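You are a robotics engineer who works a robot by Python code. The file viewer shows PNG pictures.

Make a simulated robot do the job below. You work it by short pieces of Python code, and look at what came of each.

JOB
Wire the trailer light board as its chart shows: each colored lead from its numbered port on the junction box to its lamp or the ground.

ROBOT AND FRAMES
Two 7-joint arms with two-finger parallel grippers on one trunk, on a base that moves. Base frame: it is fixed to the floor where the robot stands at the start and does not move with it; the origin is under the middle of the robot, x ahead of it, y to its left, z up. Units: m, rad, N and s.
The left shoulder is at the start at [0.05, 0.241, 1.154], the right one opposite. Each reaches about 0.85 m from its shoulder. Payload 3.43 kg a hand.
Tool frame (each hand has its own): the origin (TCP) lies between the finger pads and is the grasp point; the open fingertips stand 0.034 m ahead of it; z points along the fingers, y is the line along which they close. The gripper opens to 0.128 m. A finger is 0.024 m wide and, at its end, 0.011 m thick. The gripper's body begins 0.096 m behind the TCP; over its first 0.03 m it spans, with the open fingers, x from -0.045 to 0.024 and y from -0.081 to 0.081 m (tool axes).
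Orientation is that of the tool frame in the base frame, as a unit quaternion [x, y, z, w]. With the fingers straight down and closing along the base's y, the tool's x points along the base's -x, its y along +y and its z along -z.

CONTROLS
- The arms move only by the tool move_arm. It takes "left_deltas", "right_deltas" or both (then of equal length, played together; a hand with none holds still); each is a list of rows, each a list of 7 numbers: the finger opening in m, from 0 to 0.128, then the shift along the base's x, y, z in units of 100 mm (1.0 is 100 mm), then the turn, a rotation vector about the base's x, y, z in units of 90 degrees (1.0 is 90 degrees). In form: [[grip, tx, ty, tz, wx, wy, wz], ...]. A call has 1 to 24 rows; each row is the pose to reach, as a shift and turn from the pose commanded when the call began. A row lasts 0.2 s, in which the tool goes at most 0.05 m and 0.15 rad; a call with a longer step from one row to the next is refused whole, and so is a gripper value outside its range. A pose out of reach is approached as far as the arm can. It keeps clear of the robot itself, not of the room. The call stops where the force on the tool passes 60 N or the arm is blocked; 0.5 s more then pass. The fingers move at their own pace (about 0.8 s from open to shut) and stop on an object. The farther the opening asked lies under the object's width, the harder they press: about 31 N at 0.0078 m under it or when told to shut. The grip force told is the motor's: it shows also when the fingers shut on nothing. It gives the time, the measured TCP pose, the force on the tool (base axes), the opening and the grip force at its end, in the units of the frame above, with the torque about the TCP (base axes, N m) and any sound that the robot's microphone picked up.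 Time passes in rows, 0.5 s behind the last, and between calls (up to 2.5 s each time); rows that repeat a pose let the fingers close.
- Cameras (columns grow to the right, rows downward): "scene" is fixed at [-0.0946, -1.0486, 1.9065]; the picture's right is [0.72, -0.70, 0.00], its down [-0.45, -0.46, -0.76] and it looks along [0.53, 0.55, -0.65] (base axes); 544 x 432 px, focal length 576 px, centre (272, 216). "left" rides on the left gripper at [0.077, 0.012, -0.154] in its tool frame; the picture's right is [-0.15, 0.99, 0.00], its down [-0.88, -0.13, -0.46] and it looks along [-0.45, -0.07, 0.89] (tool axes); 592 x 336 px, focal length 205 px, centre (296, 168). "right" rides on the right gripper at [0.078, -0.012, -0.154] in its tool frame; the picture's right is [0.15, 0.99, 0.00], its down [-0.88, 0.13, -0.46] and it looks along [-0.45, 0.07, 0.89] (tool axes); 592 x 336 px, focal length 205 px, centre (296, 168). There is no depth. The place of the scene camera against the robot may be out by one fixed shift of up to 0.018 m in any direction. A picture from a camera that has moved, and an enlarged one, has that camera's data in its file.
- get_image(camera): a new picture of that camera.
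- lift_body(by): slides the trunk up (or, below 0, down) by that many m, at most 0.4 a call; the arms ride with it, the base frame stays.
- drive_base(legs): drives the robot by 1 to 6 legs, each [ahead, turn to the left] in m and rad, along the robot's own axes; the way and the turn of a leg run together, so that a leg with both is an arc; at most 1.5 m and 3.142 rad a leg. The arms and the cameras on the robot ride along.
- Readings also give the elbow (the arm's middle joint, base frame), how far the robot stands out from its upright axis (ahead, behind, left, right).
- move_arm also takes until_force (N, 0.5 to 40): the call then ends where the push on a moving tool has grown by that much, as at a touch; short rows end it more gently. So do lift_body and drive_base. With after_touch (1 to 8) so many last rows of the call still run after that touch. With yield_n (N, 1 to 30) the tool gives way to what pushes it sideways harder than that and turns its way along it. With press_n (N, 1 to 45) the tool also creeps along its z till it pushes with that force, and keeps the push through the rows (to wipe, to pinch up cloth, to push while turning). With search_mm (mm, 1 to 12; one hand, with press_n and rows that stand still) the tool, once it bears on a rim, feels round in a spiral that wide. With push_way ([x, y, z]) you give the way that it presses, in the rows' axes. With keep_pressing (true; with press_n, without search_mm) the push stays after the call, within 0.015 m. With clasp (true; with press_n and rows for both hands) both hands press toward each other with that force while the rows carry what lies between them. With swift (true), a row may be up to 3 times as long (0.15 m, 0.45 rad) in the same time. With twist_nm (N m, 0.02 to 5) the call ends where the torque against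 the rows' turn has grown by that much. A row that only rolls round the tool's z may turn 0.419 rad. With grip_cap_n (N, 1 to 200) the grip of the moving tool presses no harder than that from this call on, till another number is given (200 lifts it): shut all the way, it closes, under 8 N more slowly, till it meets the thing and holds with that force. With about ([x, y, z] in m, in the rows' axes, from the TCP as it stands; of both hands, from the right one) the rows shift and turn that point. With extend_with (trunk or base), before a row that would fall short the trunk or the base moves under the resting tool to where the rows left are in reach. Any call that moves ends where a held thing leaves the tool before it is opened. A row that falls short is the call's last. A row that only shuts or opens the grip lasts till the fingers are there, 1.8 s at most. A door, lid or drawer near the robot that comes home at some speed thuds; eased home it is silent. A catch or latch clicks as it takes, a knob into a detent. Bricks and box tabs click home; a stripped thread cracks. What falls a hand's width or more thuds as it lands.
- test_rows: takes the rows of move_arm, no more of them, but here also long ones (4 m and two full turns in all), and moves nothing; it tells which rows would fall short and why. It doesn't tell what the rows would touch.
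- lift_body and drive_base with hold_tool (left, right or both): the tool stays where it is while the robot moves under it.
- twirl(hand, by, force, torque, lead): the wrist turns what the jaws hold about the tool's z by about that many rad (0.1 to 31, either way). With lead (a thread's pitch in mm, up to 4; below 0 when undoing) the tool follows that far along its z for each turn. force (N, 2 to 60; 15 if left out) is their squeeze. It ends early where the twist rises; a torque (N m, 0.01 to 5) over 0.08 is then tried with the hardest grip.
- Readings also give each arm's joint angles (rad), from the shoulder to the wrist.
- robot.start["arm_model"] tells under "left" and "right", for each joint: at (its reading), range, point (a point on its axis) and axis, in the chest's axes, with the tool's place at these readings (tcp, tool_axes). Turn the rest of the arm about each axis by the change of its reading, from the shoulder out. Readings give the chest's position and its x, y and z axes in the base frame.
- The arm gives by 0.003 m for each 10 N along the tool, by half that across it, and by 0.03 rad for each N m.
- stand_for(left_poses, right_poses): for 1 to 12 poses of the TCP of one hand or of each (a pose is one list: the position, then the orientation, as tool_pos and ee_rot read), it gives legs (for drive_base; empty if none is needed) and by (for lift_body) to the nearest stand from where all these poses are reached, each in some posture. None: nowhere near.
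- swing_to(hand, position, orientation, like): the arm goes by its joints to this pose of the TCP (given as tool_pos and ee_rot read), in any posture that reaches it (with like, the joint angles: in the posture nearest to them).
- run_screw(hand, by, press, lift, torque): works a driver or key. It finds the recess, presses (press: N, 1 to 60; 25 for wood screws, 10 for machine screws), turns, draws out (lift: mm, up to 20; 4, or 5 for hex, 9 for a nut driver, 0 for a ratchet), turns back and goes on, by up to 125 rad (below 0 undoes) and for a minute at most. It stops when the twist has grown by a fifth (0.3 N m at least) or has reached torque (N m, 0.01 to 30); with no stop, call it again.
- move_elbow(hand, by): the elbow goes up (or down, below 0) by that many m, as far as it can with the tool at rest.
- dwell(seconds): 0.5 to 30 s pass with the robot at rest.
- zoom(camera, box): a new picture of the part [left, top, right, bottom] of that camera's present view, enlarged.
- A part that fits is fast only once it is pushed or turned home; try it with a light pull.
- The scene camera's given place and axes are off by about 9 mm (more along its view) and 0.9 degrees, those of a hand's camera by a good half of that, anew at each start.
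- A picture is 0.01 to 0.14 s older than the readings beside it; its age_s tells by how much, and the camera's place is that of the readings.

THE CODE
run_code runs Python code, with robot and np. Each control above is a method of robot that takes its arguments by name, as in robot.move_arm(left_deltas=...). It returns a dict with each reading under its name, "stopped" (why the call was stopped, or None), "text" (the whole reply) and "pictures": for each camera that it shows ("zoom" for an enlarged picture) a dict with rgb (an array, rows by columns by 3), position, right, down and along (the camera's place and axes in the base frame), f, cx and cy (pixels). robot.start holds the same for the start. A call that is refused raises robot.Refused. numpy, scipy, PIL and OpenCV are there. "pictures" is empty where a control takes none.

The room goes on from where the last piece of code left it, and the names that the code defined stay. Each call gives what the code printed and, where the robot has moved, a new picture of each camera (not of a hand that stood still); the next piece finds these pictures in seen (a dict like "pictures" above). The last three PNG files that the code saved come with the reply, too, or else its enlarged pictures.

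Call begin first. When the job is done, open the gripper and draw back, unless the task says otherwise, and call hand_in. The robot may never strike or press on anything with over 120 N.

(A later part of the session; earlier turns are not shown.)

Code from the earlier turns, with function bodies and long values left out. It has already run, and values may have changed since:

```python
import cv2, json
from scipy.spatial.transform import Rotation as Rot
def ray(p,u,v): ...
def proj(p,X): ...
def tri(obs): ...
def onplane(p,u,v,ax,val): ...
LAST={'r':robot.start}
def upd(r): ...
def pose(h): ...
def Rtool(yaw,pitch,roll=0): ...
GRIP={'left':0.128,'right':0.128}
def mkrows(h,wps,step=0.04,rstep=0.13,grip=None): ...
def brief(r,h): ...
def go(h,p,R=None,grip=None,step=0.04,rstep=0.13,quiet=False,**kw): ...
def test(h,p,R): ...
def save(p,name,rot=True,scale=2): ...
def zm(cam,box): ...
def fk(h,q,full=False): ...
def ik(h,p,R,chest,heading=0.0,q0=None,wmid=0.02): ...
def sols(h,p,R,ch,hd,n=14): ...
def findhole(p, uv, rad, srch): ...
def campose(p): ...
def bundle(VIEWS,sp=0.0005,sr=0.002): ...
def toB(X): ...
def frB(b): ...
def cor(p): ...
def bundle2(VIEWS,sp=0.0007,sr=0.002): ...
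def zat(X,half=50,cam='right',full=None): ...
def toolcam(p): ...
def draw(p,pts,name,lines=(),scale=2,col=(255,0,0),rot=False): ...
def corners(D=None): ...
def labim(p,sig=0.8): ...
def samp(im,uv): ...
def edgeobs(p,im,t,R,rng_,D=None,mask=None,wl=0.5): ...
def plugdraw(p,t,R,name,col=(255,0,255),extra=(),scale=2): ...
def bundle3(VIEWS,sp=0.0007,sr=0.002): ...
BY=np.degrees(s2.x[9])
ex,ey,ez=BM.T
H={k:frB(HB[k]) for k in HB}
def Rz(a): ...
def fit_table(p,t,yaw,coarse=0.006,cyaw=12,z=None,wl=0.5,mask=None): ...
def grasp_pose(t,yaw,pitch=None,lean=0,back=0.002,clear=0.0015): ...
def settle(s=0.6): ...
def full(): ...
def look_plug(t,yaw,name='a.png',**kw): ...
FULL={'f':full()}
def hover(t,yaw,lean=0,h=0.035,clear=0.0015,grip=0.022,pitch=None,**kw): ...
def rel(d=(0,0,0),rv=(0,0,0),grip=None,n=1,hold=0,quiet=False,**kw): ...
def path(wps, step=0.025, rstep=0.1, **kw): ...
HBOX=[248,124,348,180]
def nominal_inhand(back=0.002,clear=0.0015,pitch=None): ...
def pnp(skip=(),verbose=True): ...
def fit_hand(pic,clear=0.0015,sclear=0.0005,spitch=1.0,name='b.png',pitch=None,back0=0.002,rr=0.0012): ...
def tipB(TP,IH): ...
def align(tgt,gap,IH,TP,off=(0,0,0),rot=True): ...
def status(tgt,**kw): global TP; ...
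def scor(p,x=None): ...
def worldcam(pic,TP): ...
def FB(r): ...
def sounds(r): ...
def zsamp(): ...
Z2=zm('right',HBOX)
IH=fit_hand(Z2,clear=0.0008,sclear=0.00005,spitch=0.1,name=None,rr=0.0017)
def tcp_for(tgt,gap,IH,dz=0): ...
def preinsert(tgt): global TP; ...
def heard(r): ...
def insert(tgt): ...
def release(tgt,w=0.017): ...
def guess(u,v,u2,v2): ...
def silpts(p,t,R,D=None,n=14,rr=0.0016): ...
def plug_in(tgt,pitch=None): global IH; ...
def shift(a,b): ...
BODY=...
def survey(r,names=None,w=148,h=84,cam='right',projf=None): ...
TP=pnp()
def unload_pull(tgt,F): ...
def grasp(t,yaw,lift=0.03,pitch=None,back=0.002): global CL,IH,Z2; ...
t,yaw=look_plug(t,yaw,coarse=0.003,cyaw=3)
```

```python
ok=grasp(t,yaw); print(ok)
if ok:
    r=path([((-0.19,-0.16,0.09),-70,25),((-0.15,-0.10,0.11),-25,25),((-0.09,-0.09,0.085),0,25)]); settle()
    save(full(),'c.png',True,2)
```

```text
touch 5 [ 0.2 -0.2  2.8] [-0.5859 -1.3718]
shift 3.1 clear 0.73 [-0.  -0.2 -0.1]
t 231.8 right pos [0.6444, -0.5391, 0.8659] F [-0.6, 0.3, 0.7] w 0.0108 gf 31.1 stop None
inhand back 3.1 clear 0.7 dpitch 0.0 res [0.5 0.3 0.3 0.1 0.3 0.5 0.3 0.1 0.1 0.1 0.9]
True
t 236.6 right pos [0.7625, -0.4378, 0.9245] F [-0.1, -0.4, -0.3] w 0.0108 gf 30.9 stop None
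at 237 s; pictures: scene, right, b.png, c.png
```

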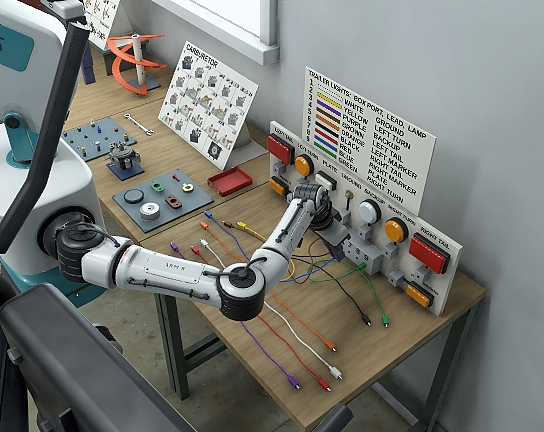

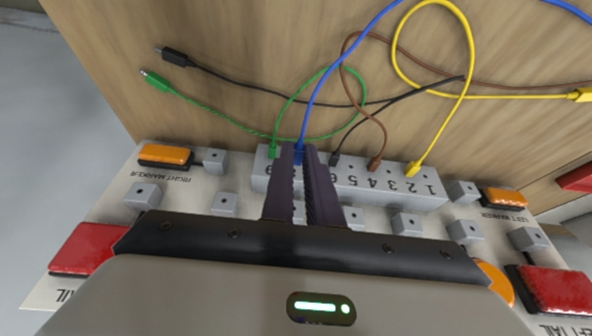

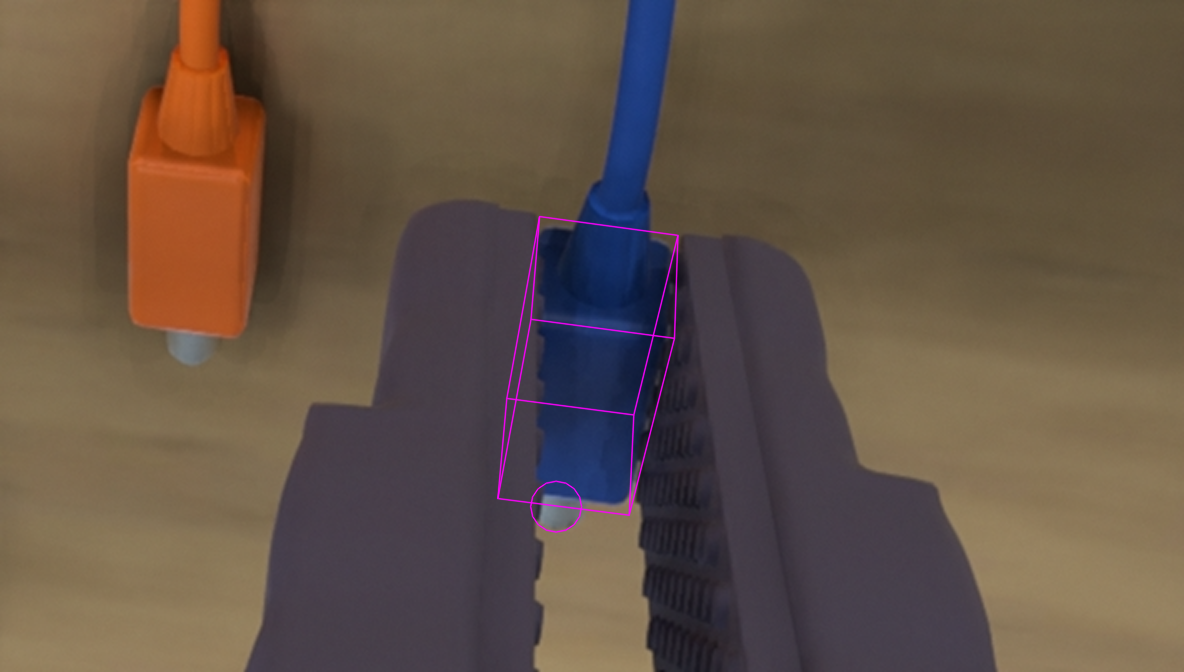

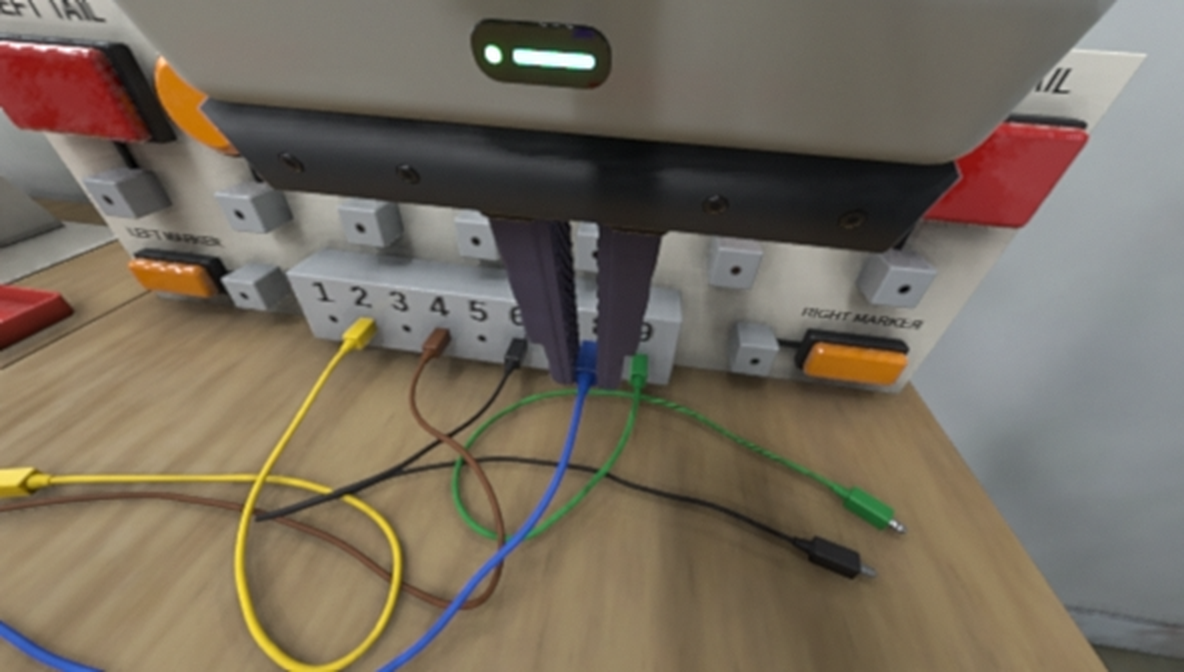

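```python
print(plug_in('p8'))
```

```text
pnp ['RM', 'RTAIL', 'p1', 'p3', 'p5', 'LM', 'LTURN'] d [-0.7904  0.03    0.221  -1.3668 -1.1461 -0.7844] sd [0.0296 0.0539 0.0592] maxres 0.840638111712505
tip-hole mm [-24.84  -0.62   3.25] rot deg [-0.07 -0.15  0.06]
t 239.9 right pos [0.8067, -0.4416, 0.8686] F [0.5, 0.5, -0.2] w 0.0108 gf 31.0 stop None
pnp ['RM', 'p1', 'p3', 'p5'] d [ 0.6876 -0.7542 -0.1282 -1.4527 -0.0123 -0.3713] sd [0.0789 0.0769 0.1086] maxres 0.2540189900206505
tip-hole mm [-6.    0.54  0.3 ] rot deg [ 0.24  0.38 -0.43]
inhand back 3.0 clear 0.7 dpitch 0.0 res [0.7 0.5 0.5 0.5 0.3 0.7 0.3 0.3 0.5 0.5 1.3]
t 241.3 right pos [0.8105, -0.4449, 0.8673] F [-0.2, 0.9, -0.2] w 0.0108 gf 31.2 stop None
(0.0, (-0.2, 0.1, 0.1))
(1.5, (-1.1, 0.6, 0.1))
(3.0, (-1.7, 0.4, -0.2))
(4.5, (-3.1, 0.8, 0.4))
(6.0, (-4.4, 1.4, 0.5))
(7.5, (-6.5, 0.7, 0.5))
(9.0, (-8.1, 0.5, 2.5))
(10.5, (-8.7, -0.6, 1.1))
(12.0, (-8.2, 1.1, 0.7))
(13.5, (-8.2, 0.5, 0.4), 'heard: snap')
(15.0, (-9.9, 0.4, 1.3))
(16.5, (-13.8, 0.6, 2.2))
snap True
[-1.8 -0.5 -1.9] []
[ 1.1 -1.7 -1. ] []
[ 3.6 -1.2 -2.3] []
pnp ['RM', 'RTAIL', 'p1', 'p3', 'p5'] d [ 0.4699  0.6347 -0.0421 -0.3987 -0.232   0.9124] sd [0.0241 0.0557 0.0459] maxres 0.29827452010269123
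tip-hole mm [10.35  0.06  0.13] rot deg [-0.1  -0.24  0.02]
open [ 1.1 -0.7 -0.7] 0.017 []
t 259.0 right pos [0.7774, -0.4404, 0.9494] F [-0.6, 0.3, -0.1] w 0.017 gf 0.0 stop None
[]
True
at 259 s; pictures: scene, right, b.png, a.png, c.png
```

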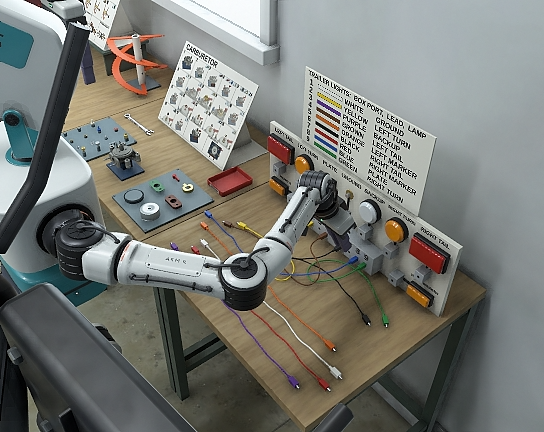

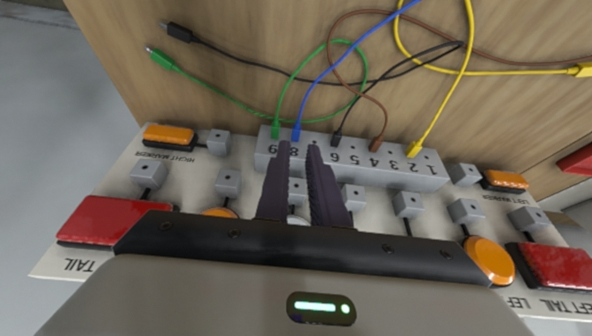

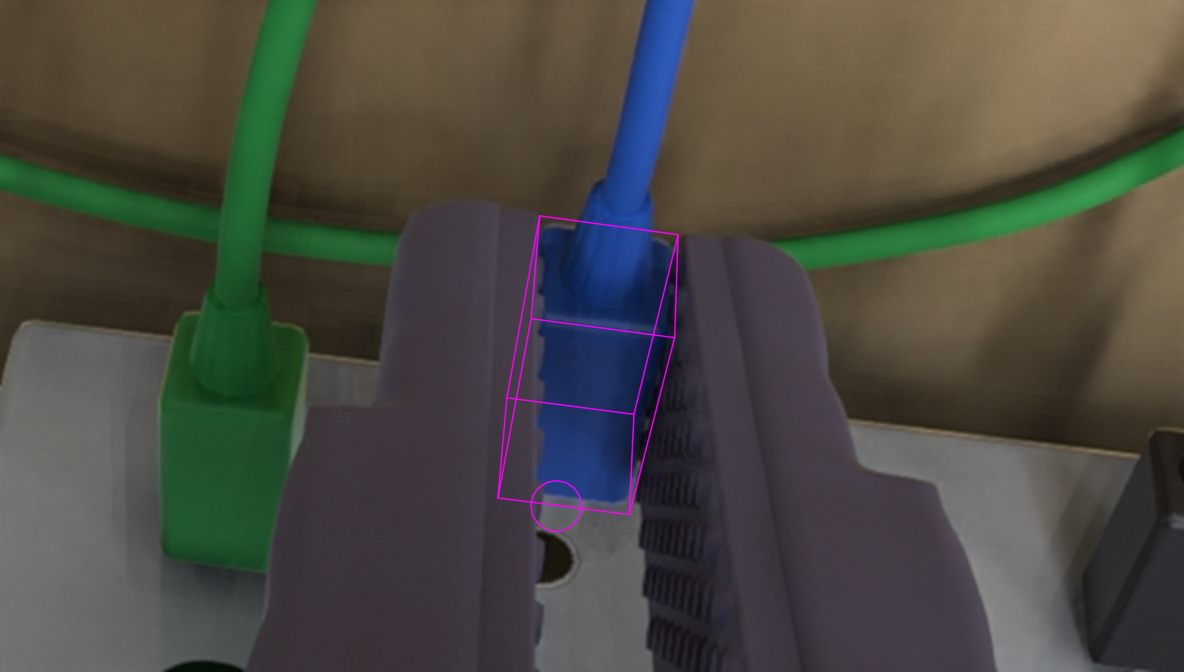

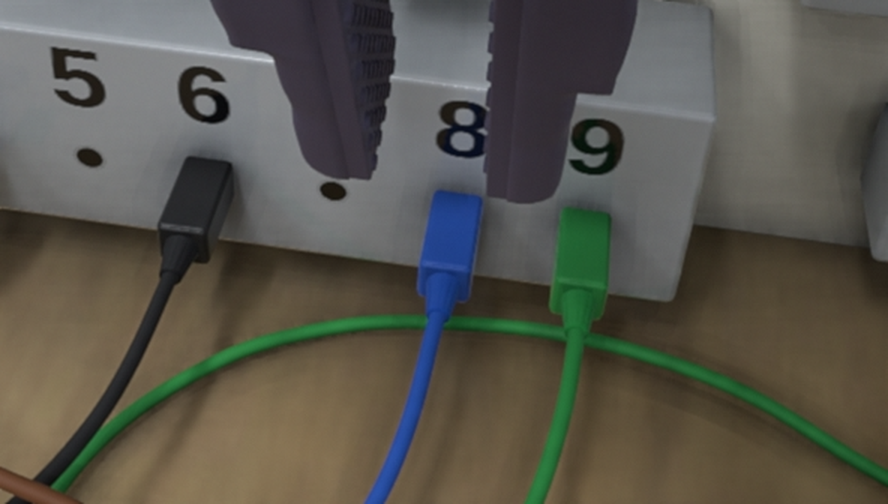

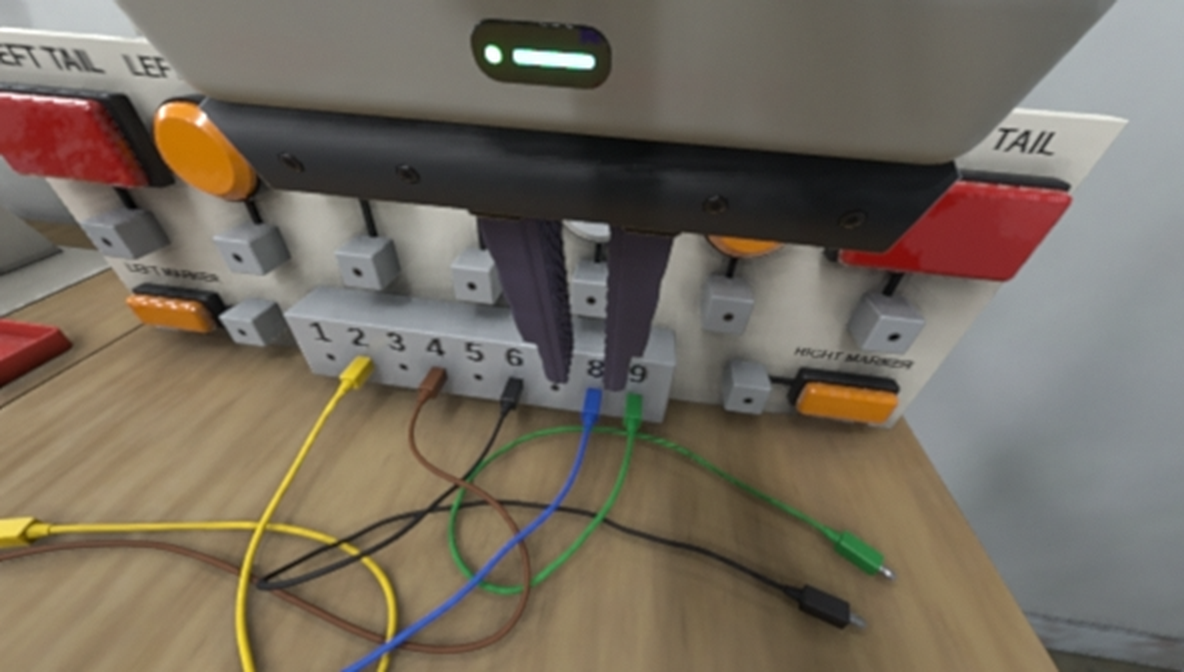

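```python
def preinsert(tgt):
    global TP
    p_,R_=tcp_for(tgt,0.014,IH,0.022); go('right',p_,R_,step=0.015,quiet=True); settle(0.5)
    e=status(tgt); r=align(tgt,0.006,IH,TP); settle(0.5); return status(tgt)
GRIP['right']=0.022
r=path([((-0.21,-0.16,0.15),-60,25),((-0.23,-0.22,0.09),-90,25)],step=0.04,rstep=0.13); settle(); FULL['f']=full()
t,yaw=look_plug(frB([-0.233,-0.245,-0.03]),BY-90,coarse=0.012)
hover(t,yaw)
t,yaw=look_plug(t,yaw,coarse=0.003,cyaw=3)
```

```text
t 262.8 right pos [0.6083, -0.5534, 0.9264] F [-0.7, 0.1, -0.5] w 0.0219 gf 0.1 stop None
plug [-232.3903 -249.9703  -31.7623] yawB -89.9 err 0.04
t 264.2 right pos [0.6048, -0.552, 0.8714] F [0.0, -0.7, 0.9] w 0.0219 gf 0.0 stop None
plug [-232.432  -247.8184  -31.7623] yawB -89.8 err 0.12
at 265 s; pictures: scene, right, a.png
```

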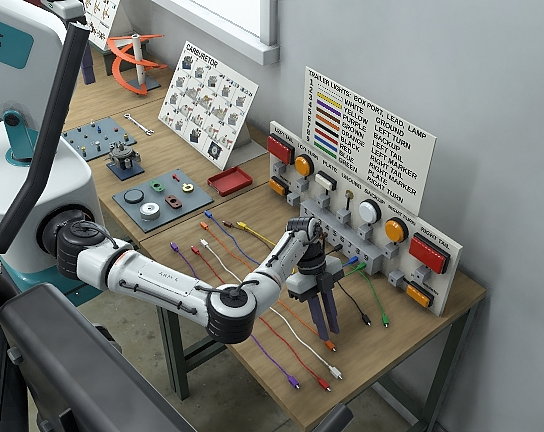

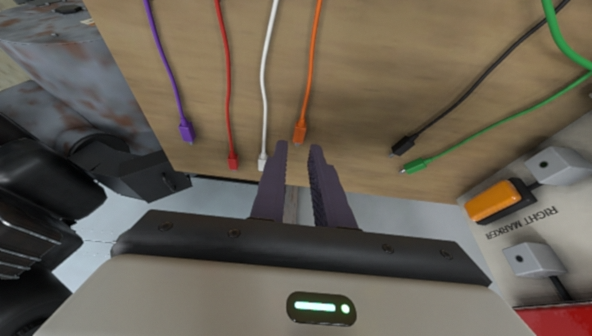

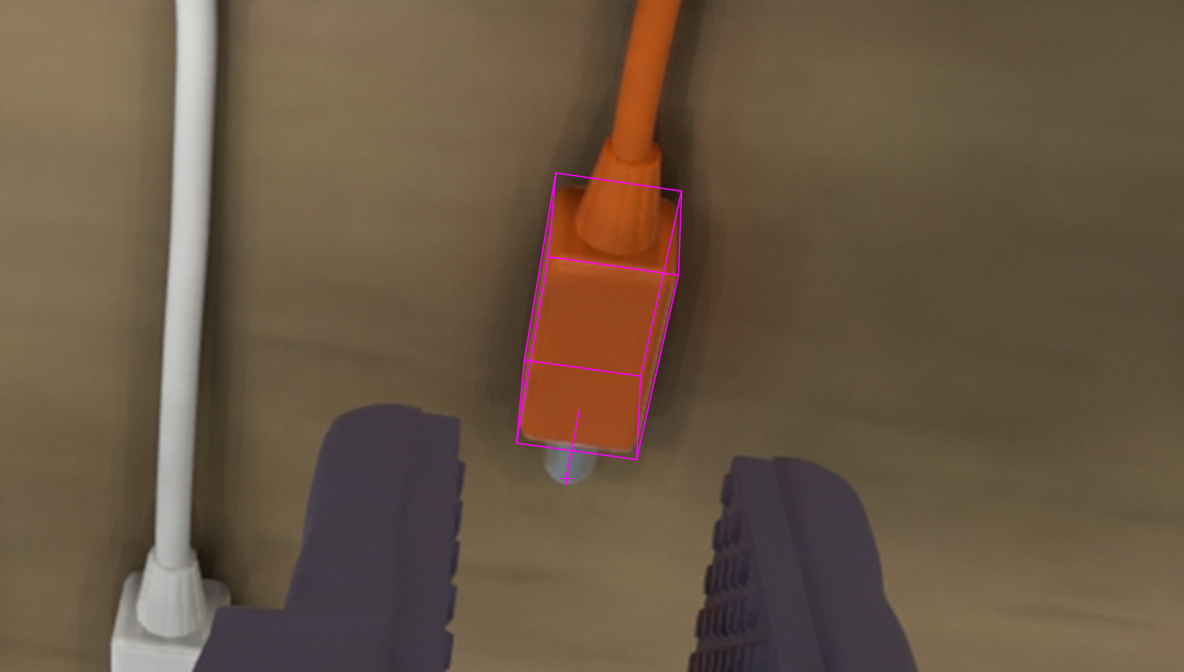

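```python
ok=grasp(t,yaw); print(ok)
if ok:
    r=path([((-0.23,-0.16,0.10),-70,25),((-0.18,-0.05,0.13),-25,25),((-0.10,0.0,0.10),0,25),((-0.07,0.0,0.08),0,25)]); settle()
    save(full(),'c.png',True,2)
```

```text
touch 5 [-0.1 -0.2  1.7] [-0.6859 -1.2552]
shift 3.0 clear 0.72 [0.1 0.1 0. ]
t 275.1 right pos [0.6057, -0.5524, 0.8674] F [0.3, 0.4, 0.4] w 0.0107 gf 30.9 stop None
inhand back 3.7 clear 0.7 dpitch 0.0 res [ 0.1  0.1  0.1 -0.1 -0.1  0.3  0.1 -0.3 -0.5  0.5  0.7]
True
t 280.9 right pos [0.7907, -0.3528, 0.9163] F [-0.9, -1.1, 0.2] w 0.0107 gf 30.8 stop None
at 281 s; pictures: scene, right, b.png, c.png
```

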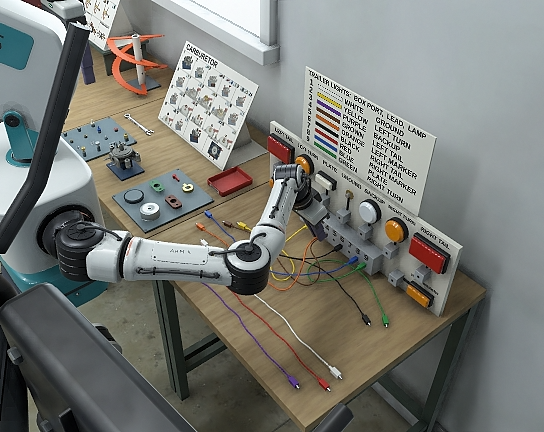

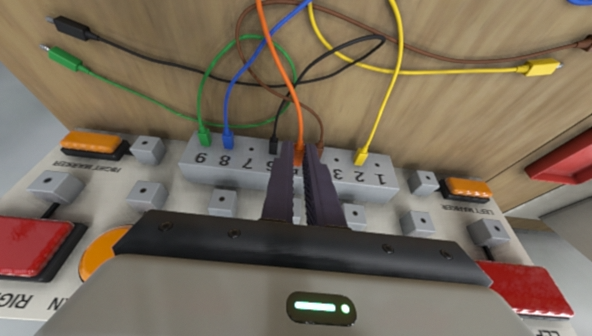

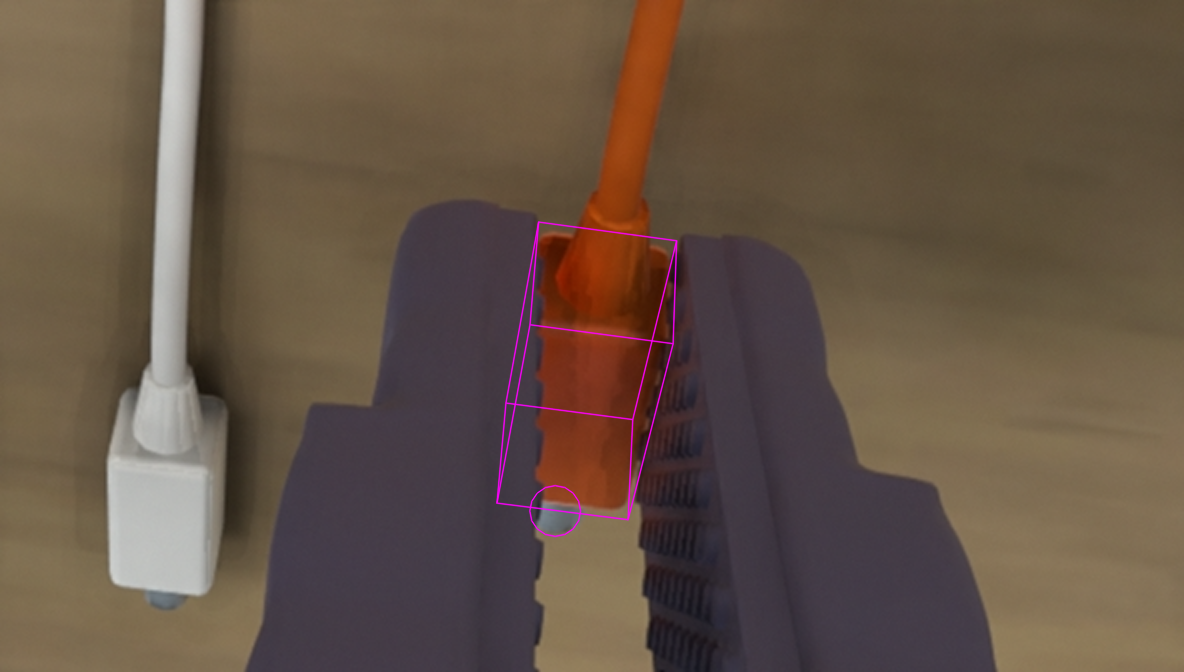

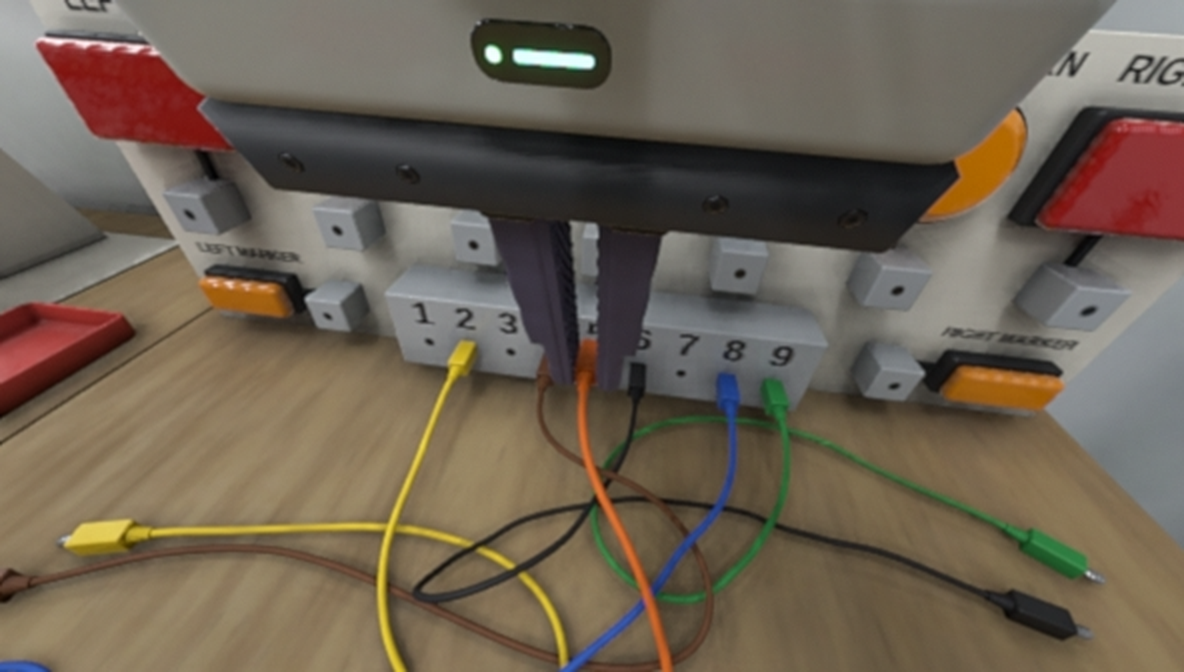

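```python
print(plug_in('p5'))
```

```text
pnp ['RTURN', 'p7', 'RM', 'p1', 'p3', 'LM', 'LTAIL'] d [-0.54    0.3257  0.2883 -0.3056 -1.5014 -0.7937] sd [0.0305 0.0518 0.0572] maxres 0.3608267495986382
tip-hole mm [-14.57   2.16  23.06] rot deg [ 0.08 -0.17  0.2 ]
t 284.1 right pos [0.8162, -0.3539, 0.8678] F [-1.5, 1.0, -0.7] w 0.0107 gf 31.3 stop None
pnp ['RTURN', 'RM', 'p3', 'p7', 'p1', 'LM'] d [ 0.5645 -0.6911  0.4694 -1.2169 -1.4375  2.6934] sd [0.0292 0.0474 0.0606] maxres 0.27846748246462827
tip-hole mm [-5.34 -0.63  0.34] rot deg [ 0.08 -0.17  0.18]
inhand back 3.8 clear 0.7 dpitch 0.0 res [ 0.3  0.1  0.1  0.1 -0.1  0.3 -0.2 -0.4 -0.2  0.8  1.6]
t 285.5 right pos [0.8217, -0.355, 0.8688] F [-0.9, 0.4, -0.4] w 0.0107 gf 30.8 stop None
(0.0, (-0.2, -0.2, 0.0))
(1.5, (-0.4, -0.2, 0.2))
(3.0, (-1.8, -0.4, 0.1))
(4.5, (-3.0, 0.2, -0.2))
(6.0, (-4.5, 0.8, -0.2))
(7.5, (-7.1, 0.5, 0.7))
(9.0, (-7.8, 0.2, 1.1))
(10.5, (-10.2, -0.3, 1.6))
(12.0, (-8.0, 0.3, -0.2), 'heard: snap')
(13.5, (-8.5, 0.2, -0.4))
(15.0, (-11.2, 0.1, -0.1))
(16.5, (-14.6, 0.4, 0.5))
snap True
[-3.   0.2 -1.1] []
[-0.5 -0.  -2.4] []
[ 3.1  0.5 -3.4] []
pnp ['RTURN', 'RM', 'p3', 'p7', 'p1', 'LM'] d [-1.1734  0.5568  0.2983 -1.9845 -0.4823  0.0789] sd [0.0273 0.0415 0.0451] maxres 0.6799081076258595
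tip-hole mm [10.06  0.1   0.21] rot deg [-0.26  0.08  0.2 ]
open [ 0.2  0.1 -0.4] 0.0169 []
t 304.0 right pos [0.7857, -0.3518, 0.9498] F [-0.2, -0.3, 0.2] w 0.0169 gf 0.0 stop None
[]
True
at 304 s; pictures: scene, right, b.png, a.png, c.png
```

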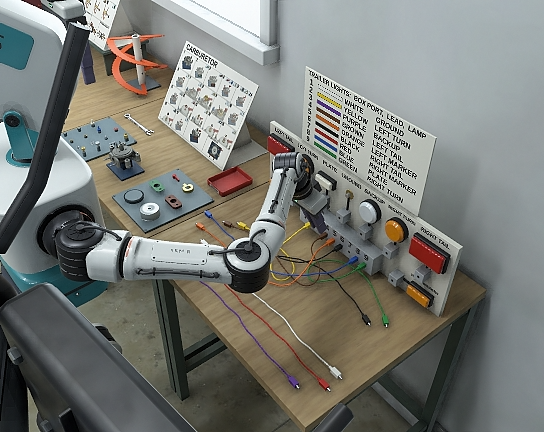

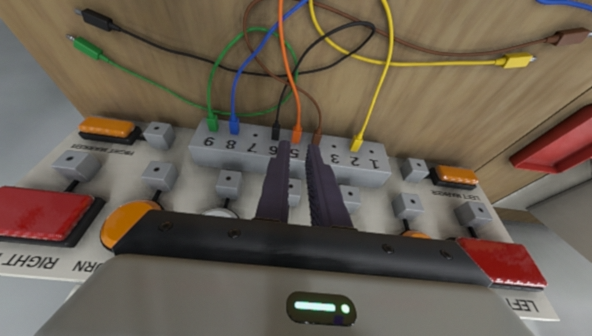

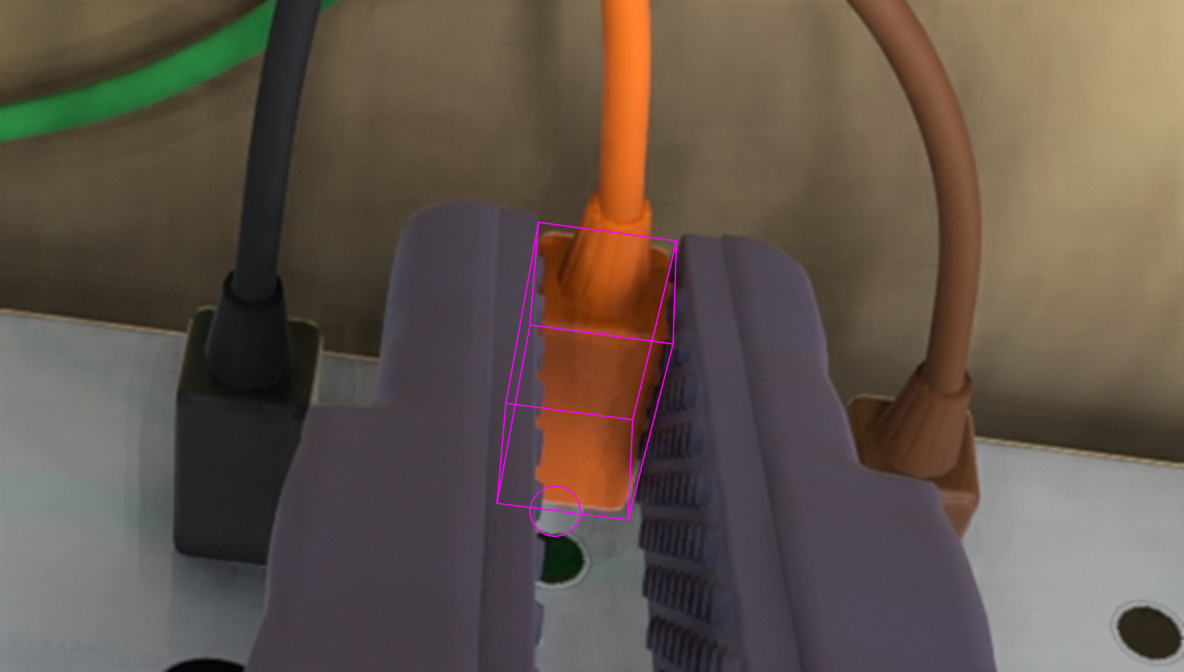

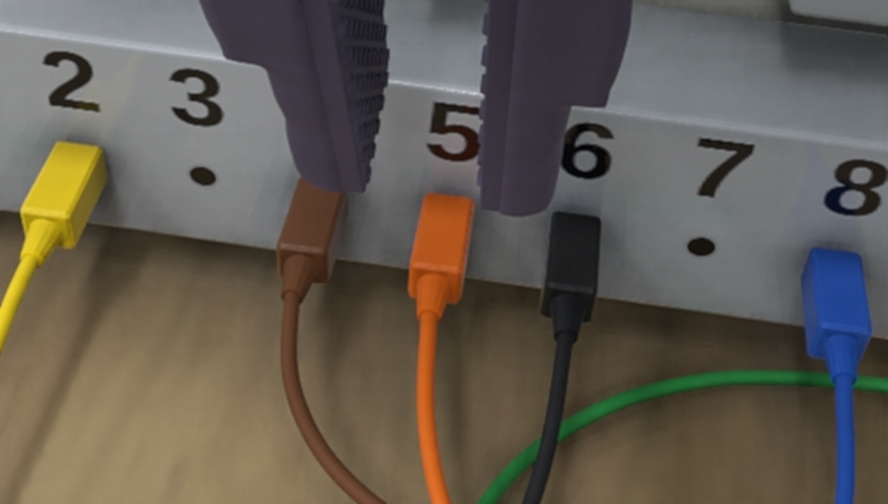

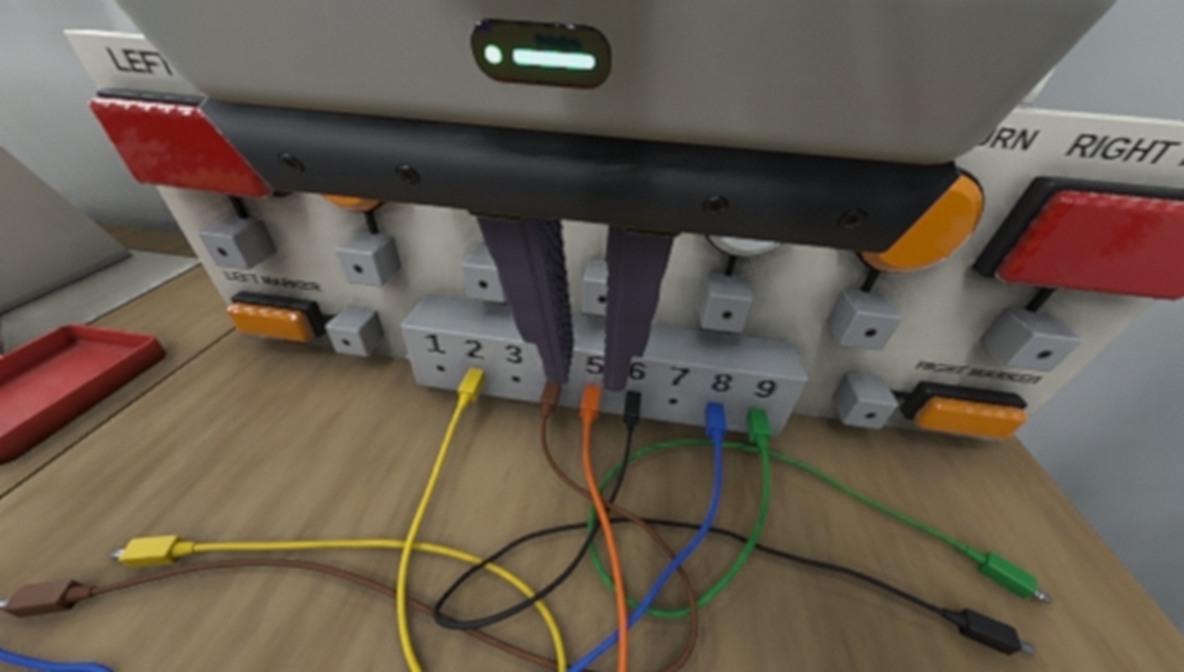

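```python
GRIP['right']=0.022
r=path([((-0.24,0.03,0.19),0,12)],step=0.04,rstep=0.13); settle(); FULL['f']=full(); save(FULL['f'],'c.png',True,2)
r=path([((-0.26,0.17,0.15),60,25),((-0.27,0.22,0.09),90,25)],step=0.04,rstep=0.13); settle(); FULL['f']=full()
print(LAST['r']['right_joint angles'],LAST['r']['right_elbow'])
t,yaw=look_plug(frB([-0.271,0.248,-0.03]),BY+90,coarse=0.012,wl=1.0)
hover(t,yaw)
t,yaw=look_plug(t,yaw,coarse=0.003,cyaw=3,wl=1.0)
```

```text
t 305.5 right pos [0.6265, -0.3016, 1.0284] F [0.8, -0.3, -0.5] w 0.022 gf 0.1 stop None
t 309.9 right pos [0.6174, -0.1097, 0.9295] F [0.4, 0.1, 0.0] w 0.022 gf 0.0 stop None
[1.358, 0.693, -1.354, 1.876, 1.611, -1.288, -0.417] [0.4449, -0.4623, 1.1089]
plug [-272.5517  246.9209  -31.7623] yawB 90.0 err 0.23
t 311.4 right pos [0.6145, -0.1121, 0.8708] F [0.6, 0.1, -1.3] w 0.022 gf 0.0 stop None
plug [-271.1039  246.8337  -31.7623] yawB 89.9 err 0.02
at 312 s; pictures: scene, right, c.png, a.png
```

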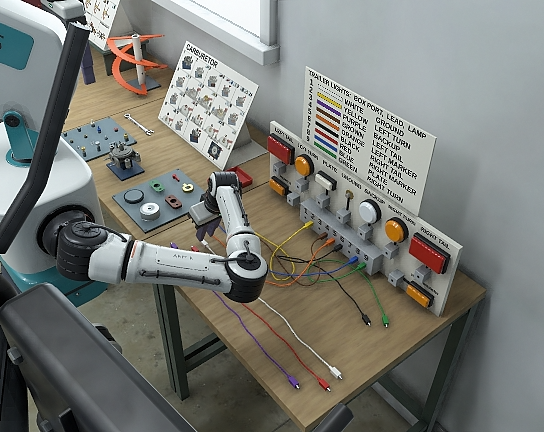

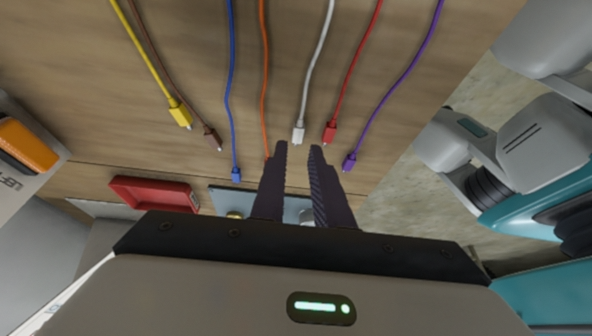

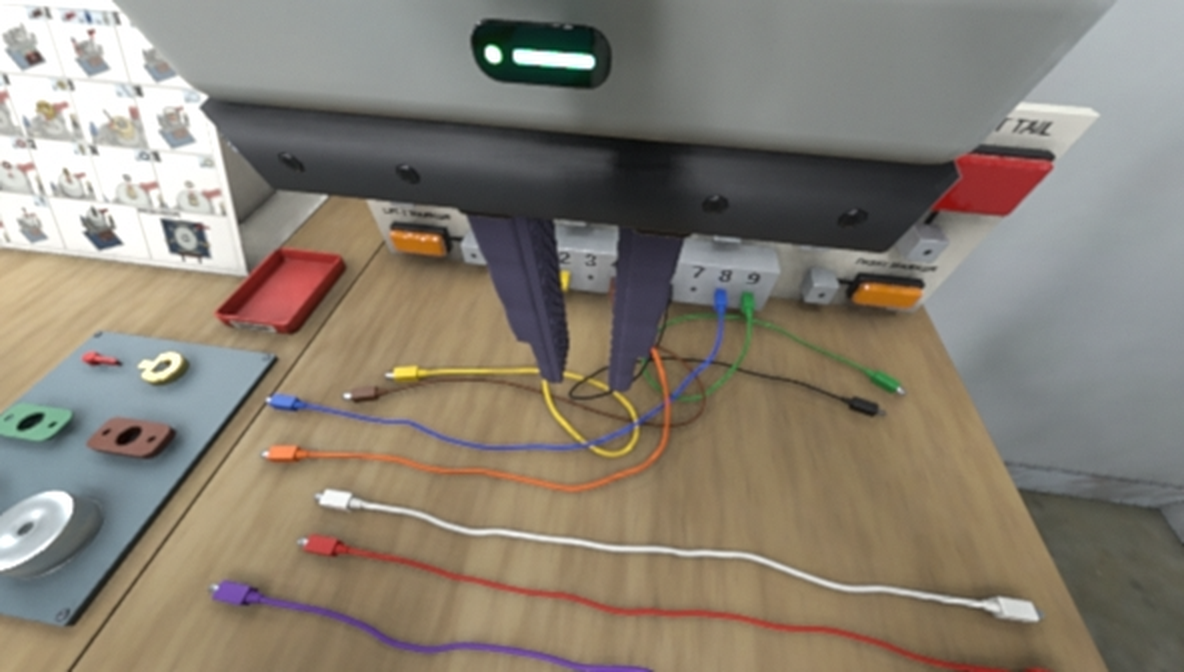

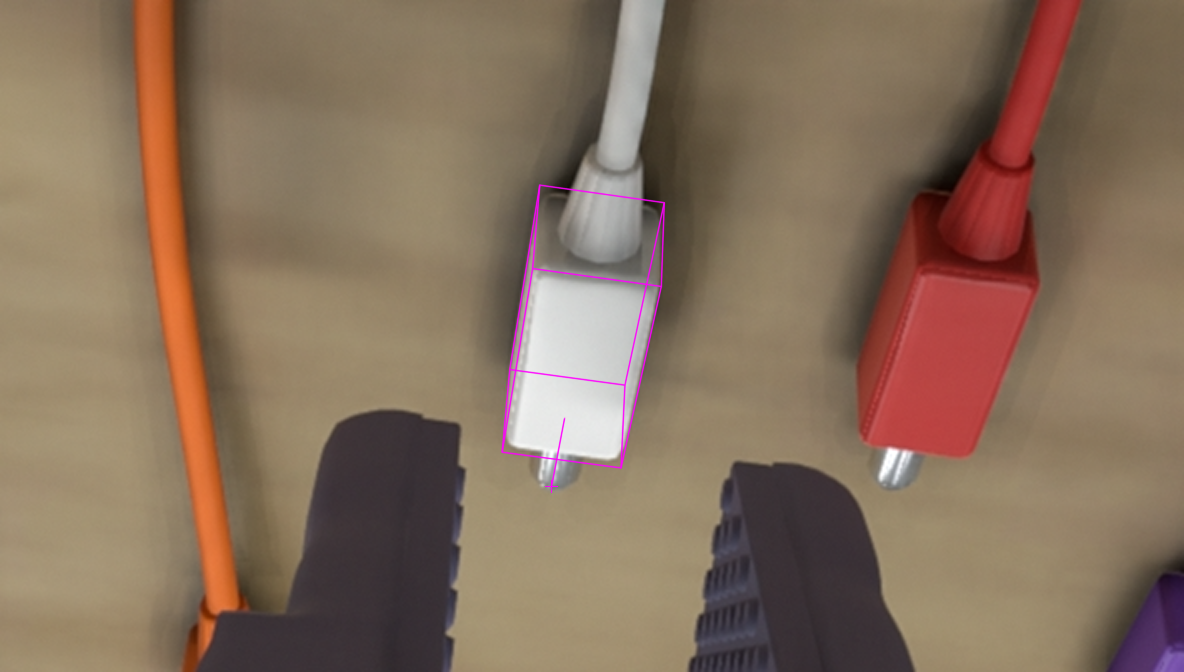

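```python
ok=grasp(t,yaw); print(ok)
if ok:
    r=path([((-0.24,0.17,0.09),70,25),((-0.17,0.13,0.11),25,25),((-0.10,0.12,0.10),0,25),((-0.07,0.12,0.08),0,25)]); settle()
    save(full(),'c.png',True,2)
```

```text
touch 5 [ 0.1 -0.7  2.1] [ 0.2141 -0.6661]
shift 3.5 clear 0.83 [-0.  -0.1  0.1]
t 322.1 right pos [0.6165, -0.11, 0.8667] F [-1.0, 0.5, 0.3] w 0.0109 gf 31.4 stop None
inhand back 1.6 clear 0.8 dpitch 0.0 res [ 0.1 -0.1 -0.1 -0.1 -0.1  0.3  0.1 -0.1 -0.5 -0.1  0.7]
True
t 328.1 right pos [0.8037, -0.2323, 0.9183] F [-0.6, 0.6, -0.3] w 0.0109 gf 30.8 stop None
at 329 s; pictures: scene, right, b.png, c.png
```

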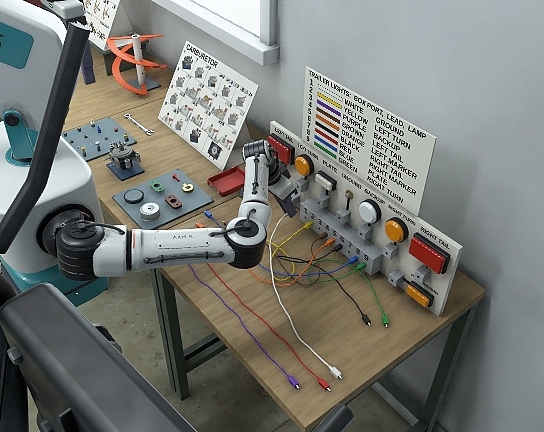

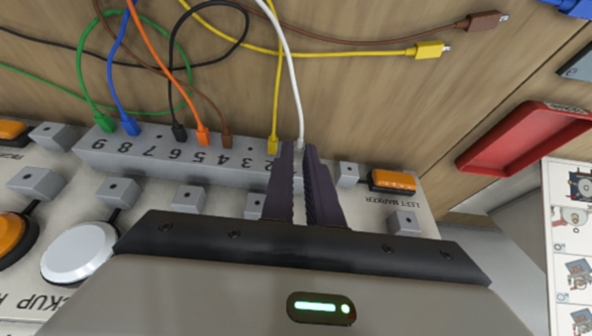

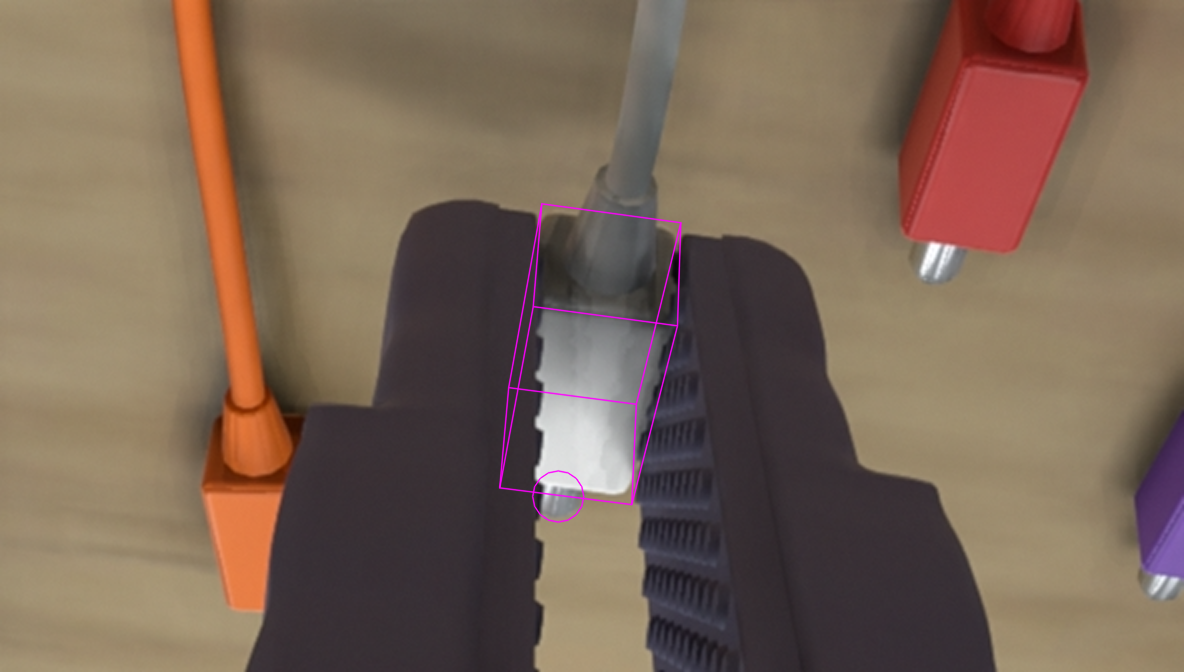

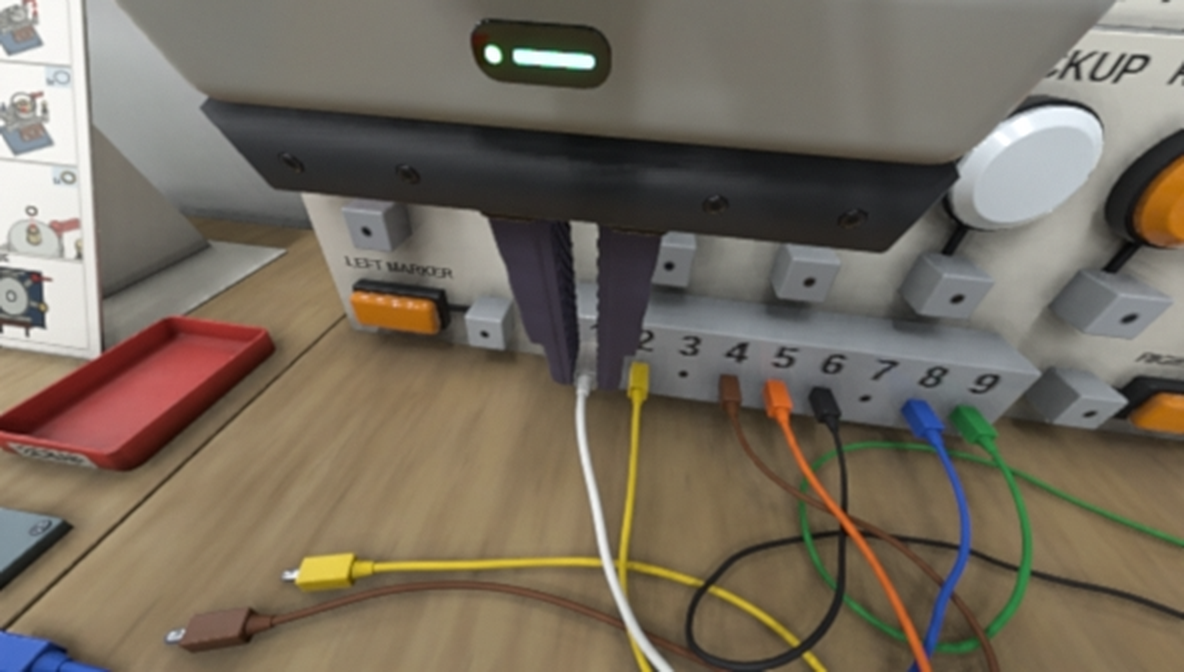

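```python
print(plug_in('p1'))
```

```text
pnp ['p7', 'BACKUP', 'p3', 'LM'] d [ 0.4635  0.8659  0.2496 -0.274  -0.2498  0.7388] sd [0.0844 0.0795 0.0959] maxres 0.18762828791346609
tip-hole mm [-13.22   1.27  20.67] rot deg [-0.04 -0.11  0.26]
t 331.3 right pos [0.8314, -0.2357, 0.8691] F [-0.3, -0.1, 0.3] w 0.0109 gf 31.2 stop None
pnp ['BACKUP', 'p3', 'p7', 'LM'] d [-0.8559  0.6549  0.2815 -0.2753  0.2212 -0.0086] sd [0.0713 0.0622 0.0789] maxres 0.22212673436858982
tip-hole mm [-6.63 -0.64  0.87] rot deg [-0.05 -0.11 -0.26]
inhand back 1.3 clear 0.8 dpitch -0.0 res [-0.9 -0.5 -0.7 -0.7 -0.9 -0.7 -0.9 -1.3 -1.3 -0.7 -0.1]
t 332.7 right pos [0.837, -0.234, 0.8679] F [0.8, 0.5, 0.1] w 0.0109 gf 31.0 stop None
(0.0, (-0.4, 0.1, 0.3))
(1.5, (-1.4, 0.6, 0.1))
(3.0, (-1.7, 0.2, 0.0))
(4.5, (-3.1, -0.1, 0.5))
(6.0, (-4.2, 0.4, 0.1))
(7.5, (-6.9, -0.6, 1.0))
(9.0, (-8.3, -0.2, 1.0))
(10.5, (-11.0, -0.4, 1.5))
(12.0, (-8.3, 0.0, 0.7), 'heard: snap')
(13.5, (-8.9, -0.3, 0.6))
(15.0, (-12.1, -0.8, 1.6))
snap True
[-1.6  0.5 -0.6] []
[ 1.8  1.1 -2. ] []
[ 3.7  0.9 -2.4] []
pnp ['BACKUP', 'p3', 'p7', 'LM'] d [-0.8164  0.2789 -0.3125 -2.6127 -1.9339 -0.5609] sd [0.0633 0.0512 0.0664] maxres 0.38765722149503024
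tip-hole mm [10.64  0.17 -0.05] rot deg [ 0.01  0.01 -0.13]
open [ 0.3  0.4 -0.7] 0.0171 []
t 349.5 right pos [0.8031, -0.2305, 0.9487] F [0.0, -0.6, -0.7] w 0.0171 gf 0.0 stop None
[]
True
at 349 s; pictures: scene, right, b.png, a.png, c.png
```

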